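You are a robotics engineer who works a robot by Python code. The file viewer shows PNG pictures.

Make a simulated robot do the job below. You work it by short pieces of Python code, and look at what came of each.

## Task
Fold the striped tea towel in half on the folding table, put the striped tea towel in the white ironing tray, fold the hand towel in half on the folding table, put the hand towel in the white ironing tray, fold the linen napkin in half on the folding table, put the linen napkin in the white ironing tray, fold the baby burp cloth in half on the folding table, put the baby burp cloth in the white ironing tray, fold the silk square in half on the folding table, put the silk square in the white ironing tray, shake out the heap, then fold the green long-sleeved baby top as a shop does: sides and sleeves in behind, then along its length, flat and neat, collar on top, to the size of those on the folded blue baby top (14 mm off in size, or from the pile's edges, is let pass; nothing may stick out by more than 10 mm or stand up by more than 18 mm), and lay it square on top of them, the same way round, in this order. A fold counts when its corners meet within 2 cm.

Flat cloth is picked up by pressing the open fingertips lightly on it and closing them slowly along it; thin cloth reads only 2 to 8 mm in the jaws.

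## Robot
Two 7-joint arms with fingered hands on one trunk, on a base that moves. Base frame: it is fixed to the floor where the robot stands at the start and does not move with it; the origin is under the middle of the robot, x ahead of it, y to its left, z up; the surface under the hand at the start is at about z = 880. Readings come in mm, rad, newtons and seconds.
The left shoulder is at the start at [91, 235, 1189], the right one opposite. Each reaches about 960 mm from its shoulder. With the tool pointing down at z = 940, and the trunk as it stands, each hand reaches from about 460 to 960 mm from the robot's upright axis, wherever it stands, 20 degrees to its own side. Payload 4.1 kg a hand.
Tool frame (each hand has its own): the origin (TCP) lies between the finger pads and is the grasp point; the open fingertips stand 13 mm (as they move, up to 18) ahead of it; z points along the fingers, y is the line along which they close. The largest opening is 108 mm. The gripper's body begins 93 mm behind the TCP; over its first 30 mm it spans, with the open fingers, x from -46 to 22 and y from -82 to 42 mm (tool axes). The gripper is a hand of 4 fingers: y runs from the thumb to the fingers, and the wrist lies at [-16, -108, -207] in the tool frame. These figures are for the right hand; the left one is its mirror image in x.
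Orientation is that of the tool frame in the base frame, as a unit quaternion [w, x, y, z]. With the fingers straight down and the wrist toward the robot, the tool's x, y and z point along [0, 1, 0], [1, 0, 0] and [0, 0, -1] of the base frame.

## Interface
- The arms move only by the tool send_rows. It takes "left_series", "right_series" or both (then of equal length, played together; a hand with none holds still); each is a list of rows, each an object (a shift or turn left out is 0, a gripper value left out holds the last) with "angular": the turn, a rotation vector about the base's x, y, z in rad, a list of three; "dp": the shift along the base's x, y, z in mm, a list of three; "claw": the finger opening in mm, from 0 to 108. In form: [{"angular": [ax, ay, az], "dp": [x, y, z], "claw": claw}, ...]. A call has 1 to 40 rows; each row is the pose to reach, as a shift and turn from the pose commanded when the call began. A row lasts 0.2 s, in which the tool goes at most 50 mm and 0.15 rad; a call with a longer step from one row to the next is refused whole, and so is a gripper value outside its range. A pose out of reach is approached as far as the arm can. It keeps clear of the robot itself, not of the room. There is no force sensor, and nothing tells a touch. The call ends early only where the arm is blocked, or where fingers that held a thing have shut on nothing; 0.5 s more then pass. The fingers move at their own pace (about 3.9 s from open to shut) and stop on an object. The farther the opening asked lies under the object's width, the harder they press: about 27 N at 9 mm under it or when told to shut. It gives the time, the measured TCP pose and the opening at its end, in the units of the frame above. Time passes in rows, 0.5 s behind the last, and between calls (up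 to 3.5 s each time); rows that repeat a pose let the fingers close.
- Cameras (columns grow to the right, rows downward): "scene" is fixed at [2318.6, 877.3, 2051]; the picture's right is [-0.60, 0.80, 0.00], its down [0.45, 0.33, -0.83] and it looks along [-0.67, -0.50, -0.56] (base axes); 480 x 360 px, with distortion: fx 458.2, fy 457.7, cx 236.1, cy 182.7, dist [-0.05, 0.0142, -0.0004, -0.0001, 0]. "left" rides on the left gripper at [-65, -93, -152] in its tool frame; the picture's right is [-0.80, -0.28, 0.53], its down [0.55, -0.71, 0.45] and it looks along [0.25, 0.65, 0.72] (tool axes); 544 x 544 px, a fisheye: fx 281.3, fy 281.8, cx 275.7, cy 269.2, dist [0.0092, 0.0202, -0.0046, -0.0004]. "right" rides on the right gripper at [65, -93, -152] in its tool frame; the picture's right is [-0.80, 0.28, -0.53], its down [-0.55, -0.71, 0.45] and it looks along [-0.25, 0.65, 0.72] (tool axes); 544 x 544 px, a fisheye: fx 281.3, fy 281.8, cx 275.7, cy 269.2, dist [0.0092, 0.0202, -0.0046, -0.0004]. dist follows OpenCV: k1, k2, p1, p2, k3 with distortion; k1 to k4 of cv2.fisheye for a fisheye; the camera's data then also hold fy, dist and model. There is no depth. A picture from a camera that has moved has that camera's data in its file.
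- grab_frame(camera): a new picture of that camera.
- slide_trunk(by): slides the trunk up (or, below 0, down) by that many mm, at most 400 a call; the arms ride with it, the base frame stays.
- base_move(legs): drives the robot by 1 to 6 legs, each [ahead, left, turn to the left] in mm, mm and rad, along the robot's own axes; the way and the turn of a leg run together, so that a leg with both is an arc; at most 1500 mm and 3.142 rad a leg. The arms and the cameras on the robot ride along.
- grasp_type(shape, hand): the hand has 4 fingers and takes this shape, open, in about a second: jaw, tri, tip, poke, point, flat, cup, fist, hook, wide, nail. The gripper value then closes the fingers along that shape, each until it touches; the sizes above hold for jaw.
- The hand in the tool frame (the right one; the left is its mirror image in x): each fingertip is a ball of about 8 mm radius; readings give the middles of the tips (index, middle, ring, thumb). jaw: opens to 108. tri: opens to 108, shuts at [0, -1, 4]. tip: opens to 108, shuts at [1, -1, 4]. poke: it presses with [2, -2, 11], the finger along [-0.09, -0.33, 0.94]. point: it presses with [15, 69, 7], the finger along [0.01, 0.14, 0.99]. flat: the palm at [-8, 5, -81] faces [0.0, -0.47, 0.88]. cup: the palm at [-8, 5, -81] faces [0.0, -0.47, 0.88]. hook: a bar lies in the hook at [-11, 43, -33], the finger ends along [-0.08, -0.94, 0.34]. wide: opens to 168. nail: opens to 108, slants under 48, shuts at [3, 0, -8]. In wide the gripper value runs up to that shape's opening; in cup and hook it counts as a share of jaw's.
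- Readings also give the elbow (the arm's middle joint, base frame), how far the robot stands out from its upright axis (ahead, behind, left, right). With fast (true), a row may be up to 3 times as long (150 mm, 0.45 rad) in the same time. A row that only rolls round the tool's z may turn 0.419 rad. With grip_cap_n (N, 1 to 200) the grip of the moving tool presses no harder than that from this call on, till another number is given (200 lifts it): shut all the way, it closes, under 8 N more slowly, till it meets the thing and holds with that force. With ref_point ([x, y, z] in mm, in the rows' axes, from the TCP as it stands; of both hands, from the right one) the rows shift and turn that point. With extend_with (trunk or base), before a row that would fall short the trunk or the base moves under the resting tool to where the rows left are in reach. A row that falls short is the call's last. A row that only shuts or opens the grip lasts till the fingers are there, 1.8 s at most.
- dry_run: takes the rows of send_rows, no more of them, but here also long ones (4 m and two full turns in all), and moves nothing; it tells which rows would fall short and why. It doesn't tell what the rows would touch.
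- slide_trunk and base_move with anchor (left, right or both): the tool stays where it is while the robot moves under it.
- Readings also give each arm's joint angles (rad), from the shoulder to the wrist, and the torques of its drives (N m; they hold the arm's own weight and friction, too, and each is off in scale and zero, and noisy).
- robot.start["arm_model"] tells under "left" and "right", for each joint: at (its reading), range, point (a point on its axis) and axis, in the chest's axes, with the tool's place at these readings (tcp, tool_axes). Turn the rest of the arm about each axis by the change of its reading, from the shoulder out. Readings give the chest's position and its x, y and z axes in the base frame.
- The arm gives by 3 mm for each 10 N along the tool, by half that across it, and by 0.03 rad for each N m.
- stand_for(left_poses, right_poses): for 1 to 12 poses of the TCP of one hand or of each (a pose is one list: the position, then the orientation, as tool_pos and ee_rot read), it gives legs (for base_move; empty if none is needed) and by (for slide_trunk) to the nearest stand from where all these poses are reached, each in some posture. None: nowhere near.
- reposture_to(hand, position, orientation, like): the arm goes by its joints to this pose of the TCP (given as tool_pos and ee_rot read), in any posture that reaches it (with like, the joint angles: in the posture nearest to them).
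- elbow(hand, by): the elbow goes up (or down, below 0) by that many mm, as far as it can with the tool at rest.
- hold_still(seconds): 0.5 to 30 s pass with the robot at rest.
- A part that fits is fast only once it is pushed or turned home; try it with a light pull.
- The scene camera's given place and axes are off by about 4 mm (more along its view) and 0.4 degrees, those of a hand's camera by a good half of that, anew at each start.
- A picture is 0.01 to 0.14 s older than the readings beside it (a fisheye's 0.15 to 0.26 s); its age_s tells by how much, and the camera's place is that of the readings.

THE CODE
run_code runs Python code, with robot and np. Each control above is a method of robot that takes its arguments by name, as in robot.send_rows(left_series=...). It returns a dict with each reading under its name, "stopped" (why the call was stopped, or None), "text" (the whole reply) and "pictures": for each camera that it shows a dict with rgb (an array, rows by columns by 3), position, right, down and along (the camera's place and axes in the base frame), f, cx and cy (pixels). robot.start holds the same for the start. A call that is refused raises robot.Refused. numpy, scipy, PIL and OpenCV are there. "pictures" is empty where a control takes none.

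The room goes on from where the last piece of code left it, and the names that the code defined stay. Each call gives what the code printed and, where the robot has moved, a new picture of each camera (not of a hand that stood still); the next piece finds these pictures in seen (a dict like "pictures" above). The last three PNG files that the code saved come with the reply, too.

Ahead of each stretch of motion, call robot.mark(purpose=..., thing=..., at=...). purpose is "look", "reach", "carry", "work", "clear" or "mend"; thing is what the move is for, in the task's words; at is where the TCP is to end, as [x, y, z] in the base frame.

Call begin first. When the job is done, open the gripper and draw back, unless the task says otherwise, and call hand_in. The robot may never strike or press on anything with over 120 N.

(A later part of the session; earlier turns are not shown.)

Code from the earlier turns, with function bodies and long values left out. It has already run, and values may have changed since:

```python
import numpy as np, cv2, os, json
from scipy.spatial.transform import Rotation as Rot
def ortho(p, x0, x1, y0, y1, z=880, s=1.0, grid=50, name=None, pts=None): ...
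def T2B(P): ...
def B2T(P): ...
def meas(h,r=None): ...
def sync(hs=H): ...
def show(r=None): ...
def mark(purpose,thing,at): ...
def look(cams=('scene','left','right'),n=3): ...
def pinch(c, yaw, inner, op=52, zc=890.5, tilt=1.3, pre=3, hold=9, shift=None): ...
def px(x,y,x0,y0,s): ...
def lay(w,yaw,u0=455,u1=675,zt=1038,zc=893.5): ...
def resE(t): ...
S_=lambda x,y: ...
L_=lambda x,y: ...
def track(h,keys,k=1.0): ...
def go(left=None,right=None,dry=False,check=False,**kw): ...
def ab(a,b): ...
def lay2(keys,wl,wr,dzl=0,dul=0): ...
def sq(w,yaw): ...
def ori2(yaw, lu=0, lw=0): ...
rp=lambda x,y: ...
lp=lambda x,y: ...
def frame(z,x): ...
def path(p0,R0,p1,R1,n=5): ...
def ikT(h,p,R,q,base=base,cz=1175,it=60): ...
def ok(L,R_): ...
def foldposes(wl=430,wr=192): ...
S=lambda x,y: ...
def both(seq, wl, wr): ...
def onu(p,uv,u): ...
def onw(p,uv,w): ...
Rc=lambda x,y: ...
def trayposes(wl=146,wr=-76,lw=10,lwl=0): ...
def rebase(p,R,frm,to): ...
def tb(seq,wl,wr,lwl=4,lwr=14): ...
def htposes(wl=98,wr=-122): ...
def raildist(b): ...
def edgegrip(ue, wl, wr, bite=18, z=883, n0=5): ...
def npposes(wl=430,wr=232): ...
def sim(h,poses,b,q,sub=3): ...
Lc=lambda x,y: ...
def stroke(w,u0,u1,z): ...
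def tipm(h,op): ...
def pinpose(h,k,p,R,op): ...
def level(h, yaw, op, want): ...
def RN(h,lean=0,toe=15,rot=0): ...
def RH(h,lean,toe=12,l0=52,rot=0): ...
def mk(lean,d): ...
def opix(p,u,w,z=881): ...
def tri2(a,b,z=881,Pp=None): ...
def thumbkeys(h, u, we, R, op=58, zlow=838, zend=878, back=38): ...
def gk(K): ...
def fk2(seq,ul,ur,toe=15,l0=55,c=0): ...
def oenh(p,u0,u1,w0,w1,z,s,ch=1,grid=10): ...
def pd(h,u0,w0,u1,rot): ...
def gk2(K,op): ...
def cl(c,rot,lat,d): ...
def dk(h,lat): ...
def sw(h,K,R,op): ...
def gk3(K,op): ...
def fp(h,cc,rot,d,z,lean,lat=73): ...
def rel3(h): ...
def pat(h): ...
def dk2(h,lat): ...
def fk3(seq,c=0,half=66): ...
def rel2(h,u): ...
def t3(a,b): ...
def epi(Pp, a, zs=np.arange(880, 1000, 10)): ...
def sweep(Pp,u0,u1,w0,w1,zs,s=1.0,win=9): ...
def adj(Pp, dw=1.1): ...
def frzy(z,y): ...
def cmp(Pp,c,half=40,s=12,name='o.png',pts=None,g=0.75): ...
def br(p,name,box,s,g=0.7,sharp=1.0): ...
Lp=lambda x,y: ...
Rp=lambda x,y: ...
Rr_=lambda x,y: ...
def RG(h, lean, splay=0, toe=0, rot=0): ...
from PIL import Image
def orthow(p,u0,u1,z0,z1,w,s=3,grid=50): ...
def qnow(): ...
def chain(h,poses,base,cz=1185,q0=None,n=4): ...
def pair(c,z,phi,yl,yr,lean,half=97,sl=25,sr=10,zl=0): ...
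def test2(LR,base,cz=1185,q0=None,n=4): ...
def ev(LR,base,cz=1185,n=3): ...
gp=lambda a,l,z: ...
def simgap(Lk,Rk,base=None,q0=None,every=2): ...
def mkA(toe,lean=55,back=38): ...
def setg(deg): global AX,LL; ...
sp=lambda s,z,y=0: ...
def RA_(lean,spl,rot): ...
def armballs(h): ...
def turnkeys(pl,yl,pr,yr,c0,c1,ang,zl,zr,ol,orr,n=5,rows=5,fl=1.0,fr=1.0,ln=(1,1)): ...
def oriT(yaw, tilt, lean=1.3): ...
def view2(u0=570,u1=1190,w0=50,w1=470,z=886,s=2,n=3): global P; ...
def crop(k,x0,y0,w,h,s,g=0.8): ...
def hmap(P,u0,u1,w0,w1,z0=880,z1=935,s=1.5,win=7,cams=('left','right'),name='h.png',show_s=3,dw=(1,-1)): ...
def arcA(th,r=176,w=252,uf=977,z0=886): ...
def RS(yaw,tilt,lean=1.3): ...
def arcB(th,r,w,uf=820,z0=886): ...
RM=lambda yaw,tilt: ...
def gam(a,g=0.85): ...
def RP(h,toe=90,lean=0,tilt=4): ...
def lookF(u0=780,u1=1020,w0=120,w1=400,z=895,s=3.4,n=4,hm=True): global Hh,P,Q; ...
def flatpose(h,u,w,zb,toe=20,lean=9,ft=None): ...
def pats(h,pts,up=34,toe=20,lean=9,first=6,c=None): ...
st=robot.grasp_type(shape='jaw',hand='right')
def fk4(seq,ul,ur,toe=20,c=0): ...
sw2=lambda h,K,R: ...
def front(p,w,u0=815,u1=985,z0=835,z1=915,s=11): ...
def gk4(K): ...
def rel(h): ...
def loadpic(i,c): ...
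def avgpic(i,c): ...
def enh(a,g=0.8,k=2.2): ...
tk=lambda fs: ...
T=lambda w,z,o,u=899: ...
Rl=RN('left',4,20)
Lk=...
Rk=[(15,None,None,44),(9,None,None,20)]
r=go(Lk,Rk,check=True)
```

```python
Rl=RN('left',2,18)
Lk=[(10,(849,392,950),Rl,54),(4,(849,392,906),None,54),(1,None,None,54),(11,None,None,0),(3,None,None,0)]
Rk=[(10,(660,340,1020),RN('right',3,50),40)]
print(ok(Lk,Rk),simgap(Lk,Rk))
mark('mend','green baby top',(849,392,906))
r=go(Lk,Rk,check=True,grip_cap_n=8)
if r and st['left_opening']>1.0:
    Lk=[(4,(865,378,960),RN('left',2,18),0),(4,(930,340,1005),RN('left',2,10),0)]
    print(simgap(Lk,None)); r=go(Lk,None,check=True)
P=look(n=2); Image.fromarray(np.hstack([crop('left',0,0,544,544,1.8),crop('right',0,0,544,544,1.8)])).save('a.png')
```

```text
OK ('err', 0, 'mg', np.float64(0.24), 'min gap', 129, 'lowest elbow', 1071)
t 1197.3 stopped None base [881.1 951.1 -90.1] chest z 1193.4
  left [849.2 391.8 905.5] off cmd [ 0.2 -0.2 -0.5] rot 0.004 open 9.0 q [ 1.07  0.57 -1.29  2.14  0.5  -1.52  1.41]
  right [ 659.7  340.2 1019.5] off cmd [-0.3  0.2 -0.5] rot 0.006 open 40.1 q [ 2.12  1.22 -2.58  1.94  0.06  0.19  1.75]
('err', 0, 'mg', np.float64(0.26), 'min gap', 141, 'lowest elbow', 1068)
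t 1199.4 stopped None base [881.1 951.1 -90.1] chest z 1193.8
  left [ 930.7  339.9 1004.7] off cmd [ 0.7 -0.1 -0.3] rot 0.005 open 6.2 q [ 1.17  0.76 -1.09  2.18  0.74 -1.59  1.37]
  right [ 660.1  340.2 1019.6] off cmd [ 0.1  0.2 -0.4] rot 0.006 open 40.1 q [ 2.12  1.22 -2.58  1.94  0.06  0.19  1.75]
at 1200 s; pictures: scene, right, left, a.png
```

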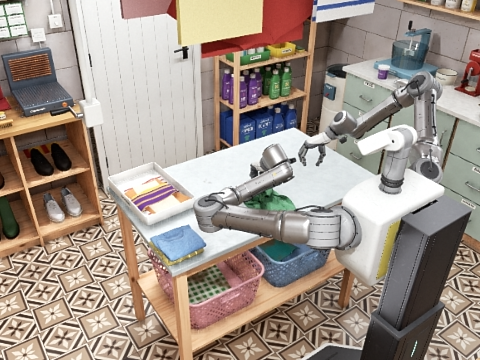

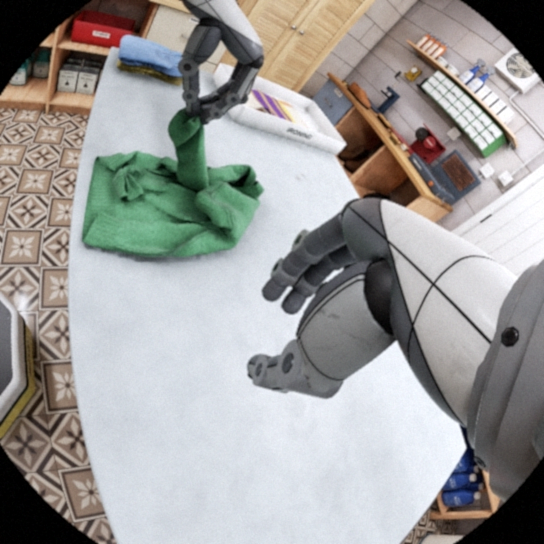

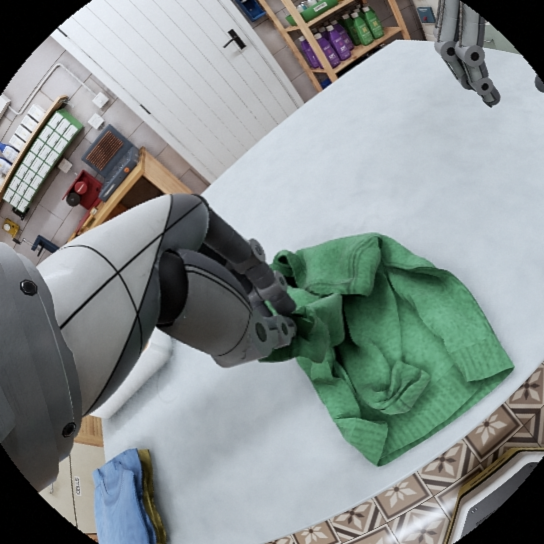

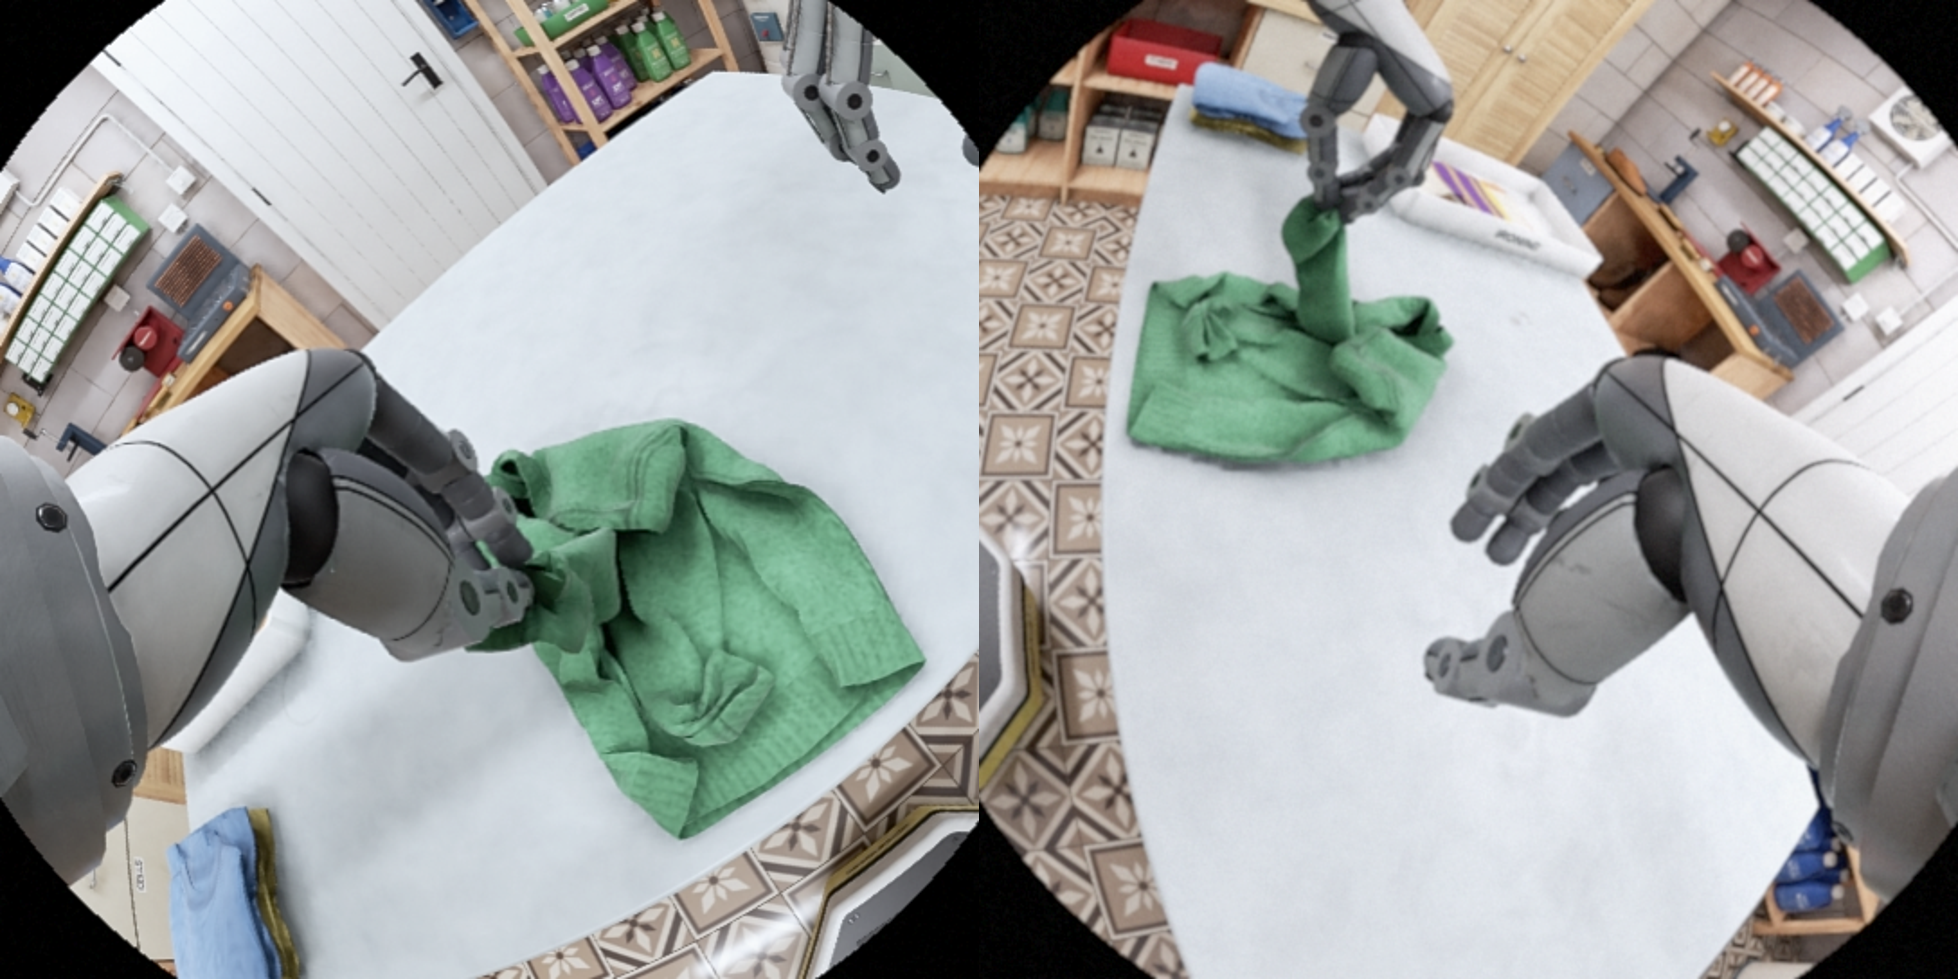

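```python
Image.fromarray(gam(np.hstack([ortho(P[k],840,980,340,460,900,6,grid=20) for k in('left','right')]))).save('o.png')
Lk=[(5,(1020,300,1015),RN('left',2,15),0),(5,(1085,275,985),RN('left',2,22),0)]
Rk=[(5,(770,370,1010),RN('right',2,35),50),(7,(903,399,945),RN('right',2,14),54),(4,(903,399,901.5),None,54),(1,None,None,54),(11,None,None,0),(3,None,None,0)]
print(ok(Lk,Rk),simgap(Lk,Rk))
mark('mend','green baby top',(903,399,901.5))
r=go(Lk,Rk,check=True,grip_cap_n=8)
if r and st['right_opening']>1.0:
    Rk=[(4,(890,388,955),None,0),(4,(830,355,1000),RN('right',2,12),0)]
    print(simgap(None,Rk)); r=go(None,Rk,check=True)
P=look(n=2); Image.fromarray(np.hstack([crop('left',0,0,544,544,1.8),crop('right',0,0,544,544,1.8)])).save('a.png')
```

```text
right hand would fall short: row 5, 6, 7, 8, 9, 10, 11, 12, 13, 14, 15, 16, 17, 18, 19, 20 (row 5: joint 3, 7 at its end (1 is at the shoulder); short by 25.0 mm and 0.07 rad; another posture of the arm reaches the last pose; with ('err', 0, 'mg', np.float64(0.06), 'min gap', 117, 'lowest elbow', 1133)
NOT SENT: right hand would fall short: row 5, 6, 7, 8, 9, 10, 11, 12, 13, 14, 15, 16, 17, 18, 19, 20 (row 5: joint 3, 7 at its end (1 is at the shoulder); short by 25.0 mm and 0.07 rad; another posture of the arm reaches the last pose; with extend_with the robot looks for a place from which the rows are in reach)
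left fingertips at the last pose, as now bent (base frame): [[1104.0, -86.0, 981.0], [1117.0, -98.0, 982.0], [1133.0, -107.0, 984.0], [1118.0, -78.0, 983.0]]
right fingertips at the last pose, as now bent (base frame): [[990.0, 64.0, 898.0], [971.0, 65.0, 898.0], [953.0, 66.0, 902.0], [983.0, 120.0, 897.0]]
at 1200 s; pictures: scene, o.png, a.png
```

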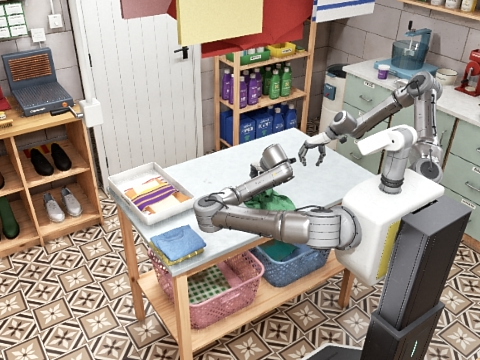

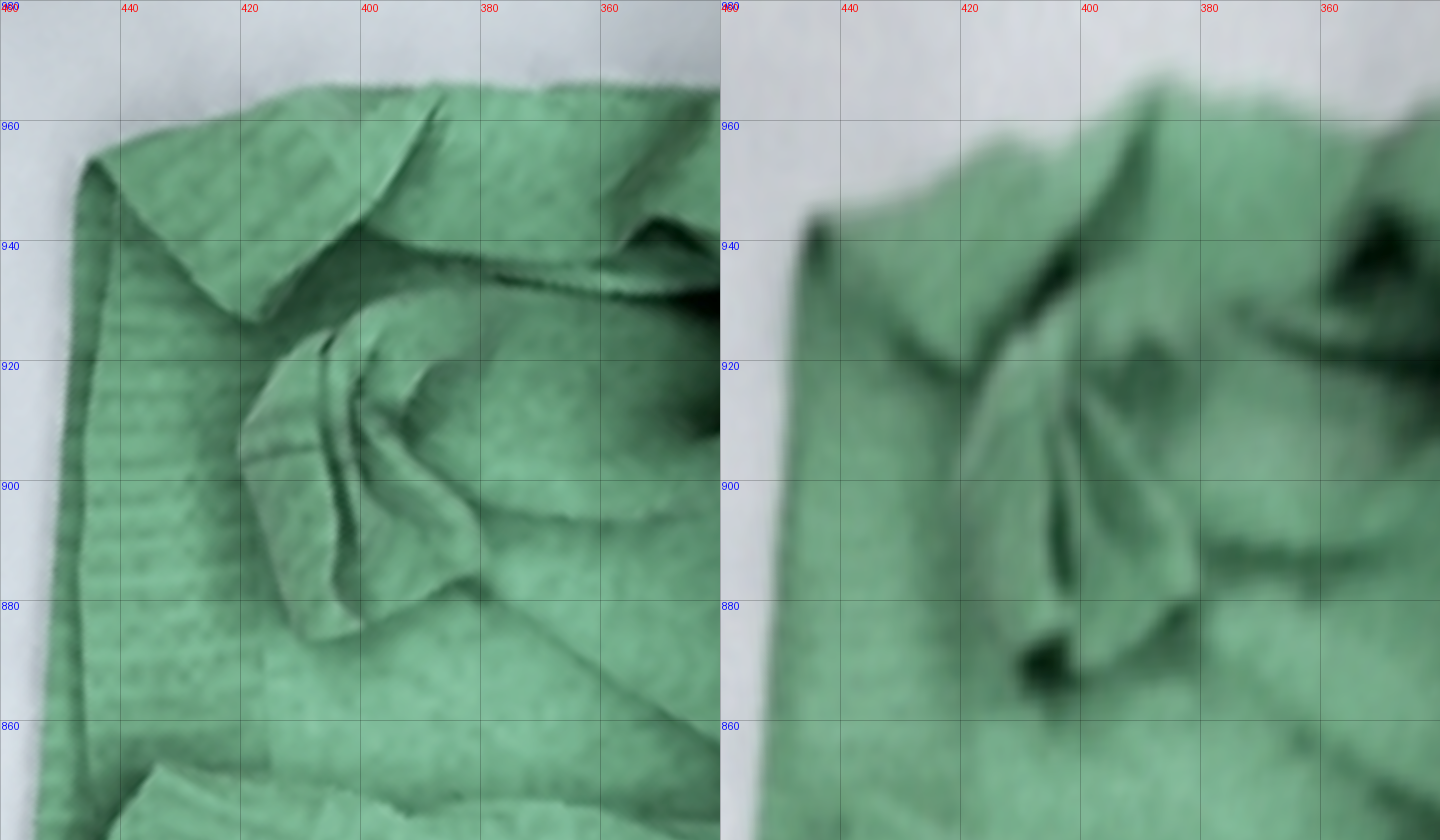

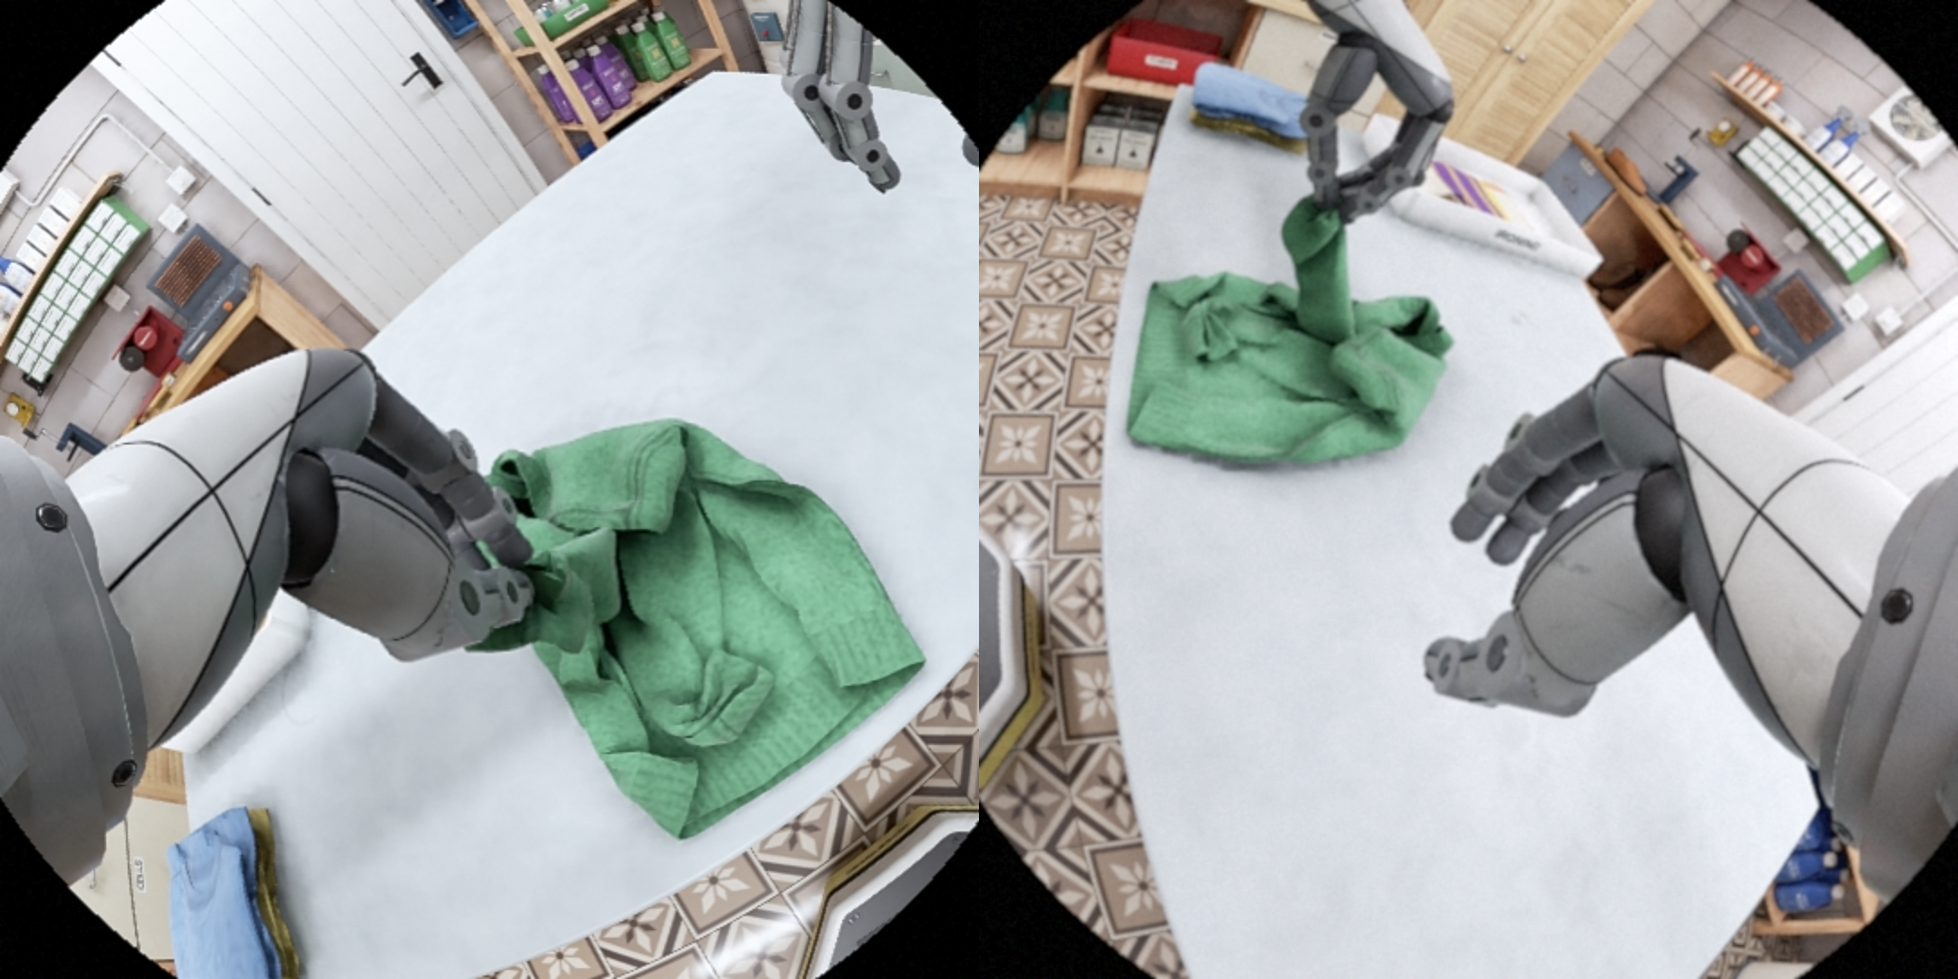

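```python
st=robot.elbow(hand='right',by=-190); show(); print(np.round(B2T(st['right_elbow'])))
Lk=[(5,(1020,300,1015),RN('left',2,15),0),(5,(1085,275,985),RN('left',2,22),0)]
Rk=[(5,(770,370,1010),RN('right',2,35),50),(7,(898,399,945),RN('right',2,14),54),(4,(898,399,902),None,54),(1,None,None,54),(11,None,None,0),(3,None,None,0)]
print(ok(Lk,Rk),simgap(Lk,Rk))
mark('mend','green baby top',(898,399,902))
r=go(Lk,Rk,check=True,grip_cap_n=8)
if r and st['right_opening']>1.0:
    Rk=[(4,(888,388,955),None,0),(4,(830,355,1000),RN('right',2,12),0)]
    print(simgap(None,Rk)); r=go(None,Rk,check=True)
P=look(n=2); Image.fromarray(np.hstack([crop('left',0,0,544,544,1.8),crop('right',0,0,544,544,1.8)])).save('a.png')
```

```text
t 1201.9 stopped None base [881.1 951.1 -90.1] chest z 1194.4
  left [ 930.   340.2 1004.5] off cmd [ 0.   0.2 -0.5] rot 0.005 open 5.2 q [ 1.17  0.75 -1.09  2.18  0.74 -1.59  1.37]
  right [ 660.3  340.1 1019.6] off cmd [ 0.3  0.1 -0.4] rot 0.002 open 40.2 q [ 1.16  1.31 -1.1   1.73 -1.36  0.85  2.87]
[ 328.  648. 1224.]
right hand would fall short: row 5, 6, 7, 8, 9, 10, 11, 12, 13, 14, 15, 16, 17, 18, 19, 20 (row 5: joint 3, 7 at its end (1 is at the shoulder); short by 25.0 mm and 0.07 rad; another posture of the arm reaches the last pose; with ('err', 0, 'mg', np.float64(0.06), 'min gap', 120, 'lowest elbow', 1134)
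NOT SENT: right hand would fall short: row 5, 6, 7, 8, 9, 10, 11, 12, 13, 14, 15, 16, 17, 18, 19, 20 (row 5: joint 3, 7 at its end (1 is at the shoulder); short by 25.0 mm and 0.07 rad; another posture of the arm reaches the last pose; with extend_with the robot looks for a place from which the rows are in reach)
left fingertips at the last pose, as now bent (base frame): [[1104.0, -86.0, 981.0], [1117.0, -98.0, 982.0], [1134.0, -106.0, 984.0], [1118.0, -78.0, 983.0]]
right fingertips at the last pose, as now bent (base frame): [[985.0, 65.0, 899.0], [966.0, 66.0, 899.0], [948.0, 68.0, 903.0], [979.0, 121.0, 898.0]]
at 1202 s; pictures: scene, a.png
```

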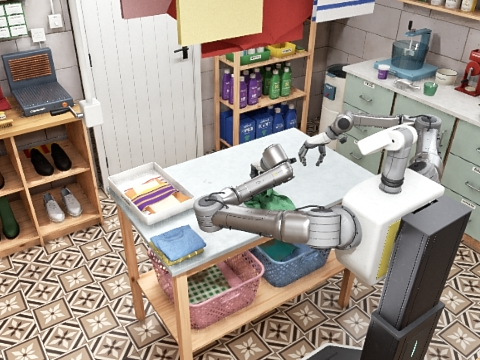

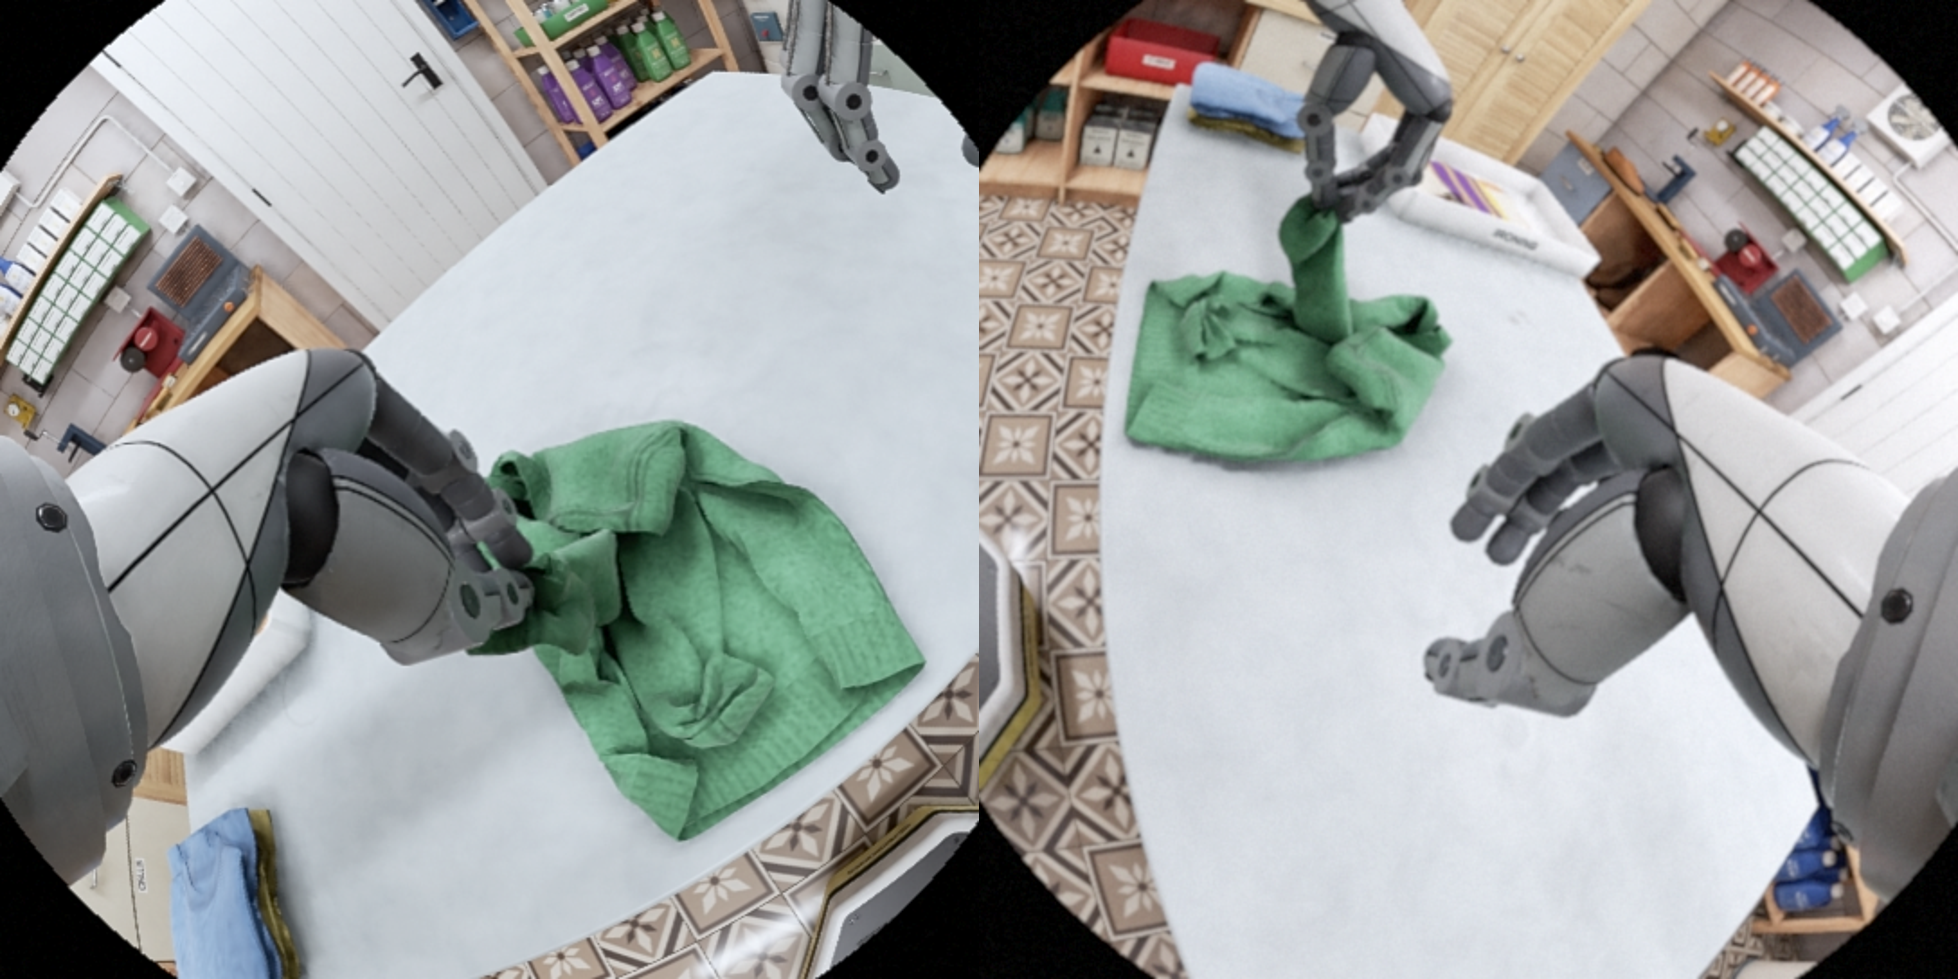

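```python
Lk=[(5,(1020,300,1015),RN('left',2,15),0),(5,(1085,275,985),RN('left',2,22),0)]
mark('mend','green baby top',(1085,275,985))
r=go(Lk,None,check=True)
def quatB(R):
    Rb=np.array([T2B(R[:,i]) for i in range(3)]).T; q=Rot.from_matrix(Rb).as_quat(); return [float(q[3]),float(q[0]),float(q[1]),float(q[2])]
print(np.round(quatB(meas('right')[1]),3),np.round(st['right_ee_rot'],3))
if r:
    mark('mend','green baby top',(750,360,1050))
    st=robot.reposture_to(hand='right',position=[float(v) for v in T2B(np.array([750,360,1050.]))],orientation=quatB(RN('right',2,35)),like=[1.45,1.1,-1.5,2.2,1.0,-0.85,1.0])
    sync(('right',)); show(); print(st['stopped'],np.round(B2T(st['right_elbow'])))
```

```text
t 1204.4 stopped None base [881.1 951.1 -90.1] chest z 1194.2
  left [1085.7  274.4  985.5] off cmd [ 0.7 -0.6  0.5] rot 0.004 open 4.7 q [ 1.02  1.08 -0.97  2.02  0.94 -1.13  0.82]
  right [ 660.9  339.8 1019.7] off cmd [ 0.9 -0.2 -0.3] rot 0.004 open 40.2 q [ 1.16  1.31 -1.11  1.73 -1.35  0.85  2.86]
[0.024 0.962 0.273 0.008] [0.024 0.962 0.273 0.008]
t 1208.6 stopped None base [881.1 951.1 -90.1] chest z 1195.3
  left [1086.3  275.2  984.4] off cmd [ 1.3  0.2 -0.6] rot 0.004 open 4.5 q [ 1.02  1.09 -0.99  2.03  0.94 -1.12  0.83]
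  right [ 750.4  359.7 1049.8] off cmd [0. 0. 0.] rot 0.000 open 40.3 q [ 1.46  1.23 -1.39  2.28  1.09 -0.93  0.97]
None [ 367.  608. 1277.]
at 1209 s; pictures: scene, right, left
```

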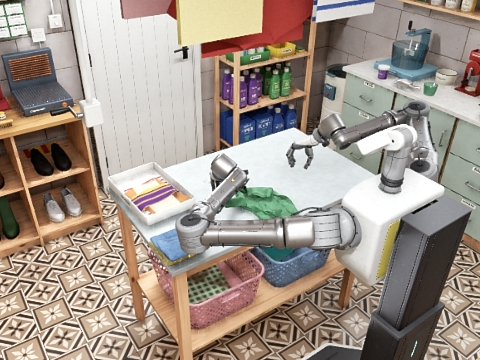

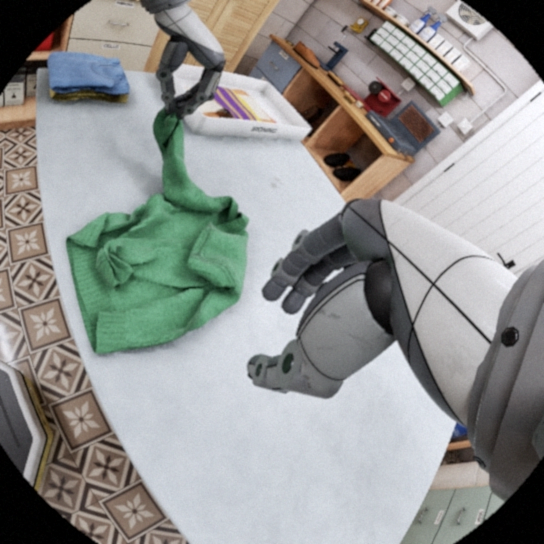

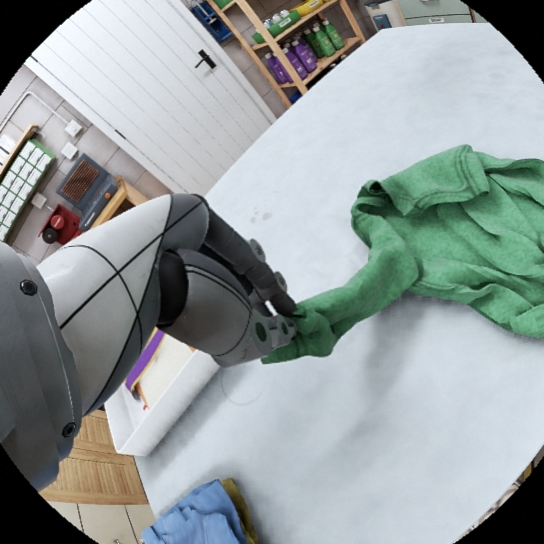

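```python
Rk=[(9,(898,399,945),RN('right',2,14),54),(4,(898,399,902),None,54),(1,None,None,54),(11,None,None,0),(3,None,None,0)]
print(ok(None,Rk),simgap(None,Rk))
mark('mend','green baby top',(898,399,902))
r=go(None,Rk,check=True,grip_cap_n=8)
if r and st['right_opening']>1.0:
    Rk=[(4,(888,388,955),None,0),(4,(820,345,1005),RN('right',2,12),0),(5,(710,295,1000),RN('right',2,18),0),(6,(600,250,945),RN('right',2,24),0)]
    Lk=[(10,None,None,0),(9,(1135,245,945),RN('left',2,24),0)]
    print(simgap(Lk,Rk)); mark('mend','green baby top',(600,250,945)); r=go(Lk,Rk,check=True)
P=look(n=2); Image.fromarray(np.hstack([crop('left',0,0,544,544,1.8),crop('right',0,0,544,544,1.8)])).save('a.png')
```

```text
OK ('err', 0, 'mg', np.float64(0.21), 'min gap', 117, 'lowest elbow', 1145)
t 1216.0 stopped None base [881.1 951.1 -90.1] chest z 1194.0
  left [1087.   275.2  984.2] off cmd [ 2.   0.2 -0.8] rot 0.002 open 5.2 q [ 1.02  1.09 -0.99  2.03  0.94 -1.12  0.83]
  right [898.3 399.2 902.8] off cmd [0.3 0.2 0.8] rot 0.003 open 14.6 q [ 1.3   0.67 -1.56  2.2   0.55 -1.41  1.72]
('err', 0, 'mg', np.float64(0.28), 'min gap', 116, 'lowest elbow', 1140)
t 1221.1 stopped None base [881.1 951.1 -90.1] chest z 1197.0
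  left [1135.8  244.9  944.5] off cmd [ 0.8 -0.1 -0.5] rot 0.005 open 4.8 q [ 0.96  1.1  -1.    1.87  1.   -0.97  0.64]
  right [599.6 250.  945.3] off cmd [-0.4 -0.   0.3] rot 0.007 open 6.9 q [ 1.25  1.25 -1.45  1.88  1.06 -0.69  0.76]
at 1221 s; pictures: scene, right, left, a.png
```

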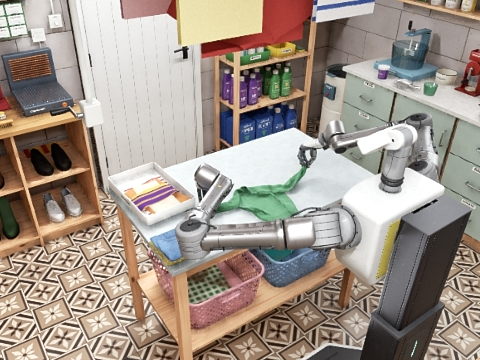

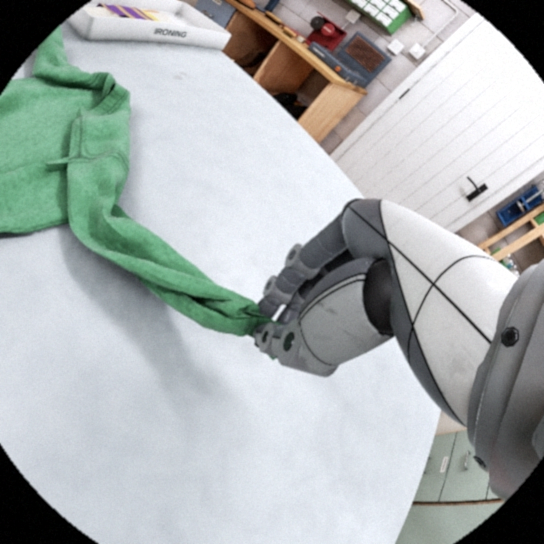

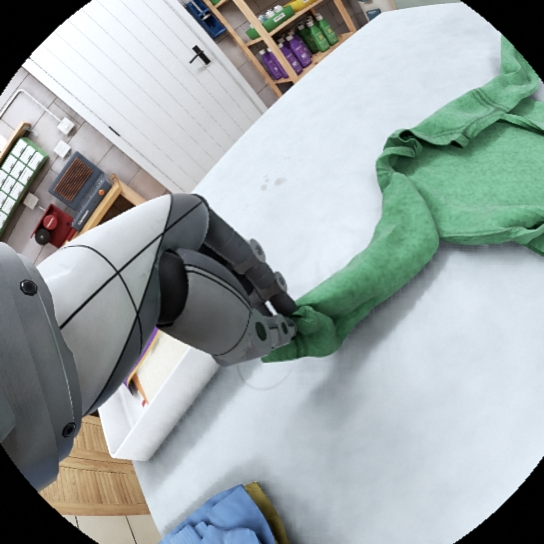

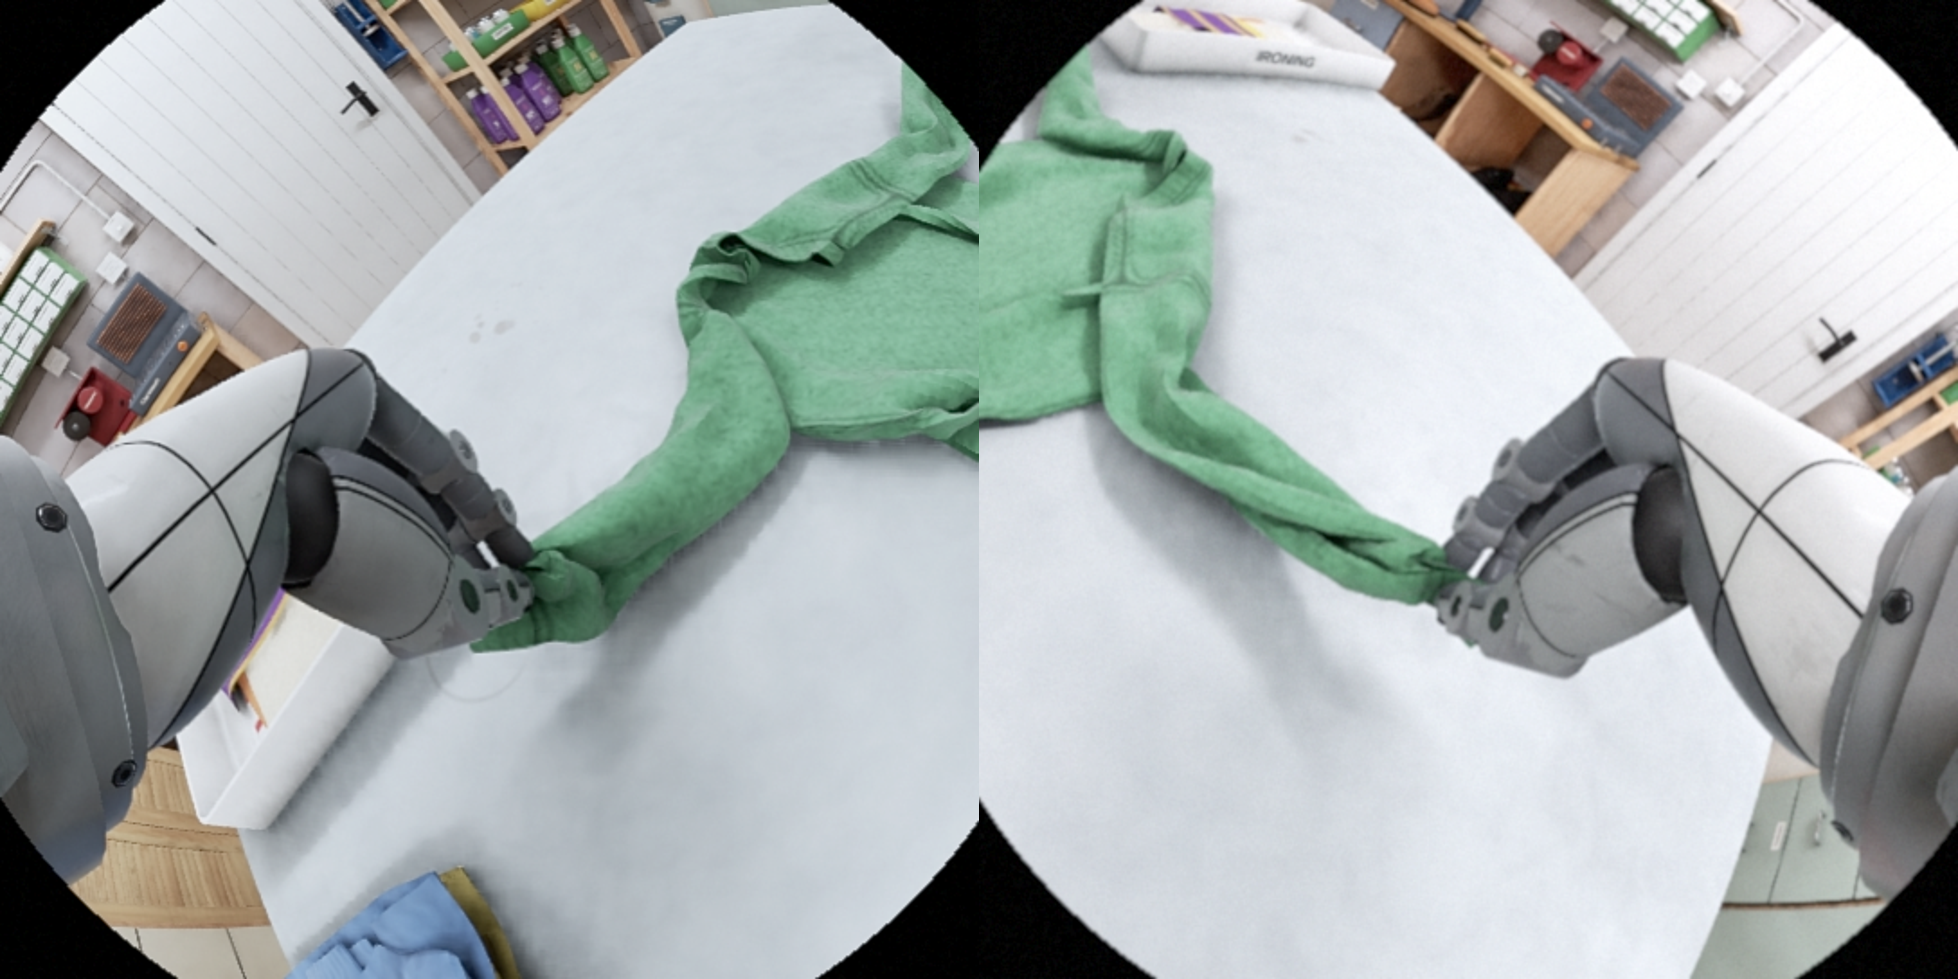

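```python
Rk=[(7,(520,232,925),RN('right',-8,50),0)]
Lk=[(7,(1142,232,925),RN('left',-8,50),0)]
print(ok(Lk,Rk),simgap(Lk,Rk)); mark('mend','green baby top',(520,232,925)); r=go(Lk,Rk,check=True)
P=look(n=3); Image.fromarray(np.hstack([crop('left',0,0,544,544,1.8),crop('right',0,0,544,544,1.8)])).save('a.png')
Image.fromarray(gam(np.hstack([ortho(P[k],500,1160,130,480,890,2,grid=50) for k in('left','right')]))).save('o.png')
```

```text
OK ('err', 0, 'mg', np.float64(0.68), 'min gap', 455, 'lowest elbow', 1144)
t 1223.0 stopped None base [881.1 951.1 -90.1] chest z 1192.9
  left [1141.6  232.1  924.2] off cmd [-0.4  0.1 -0.8] rot 0.003 open 4.7 q [ 1.12  1.02 -1.06  1.59  1.51 -1.05 -0.11]
  right [519.2 231.6 925.1] off cmd [-0.8 -0.4  0.1] rot 0.006 open 4.1 q [ 1.33  1.18 -1.43  1.45  1.9  -0.87 -0.44]
at 1223 s; pictures: scene, right, left, a.png, o.png
```

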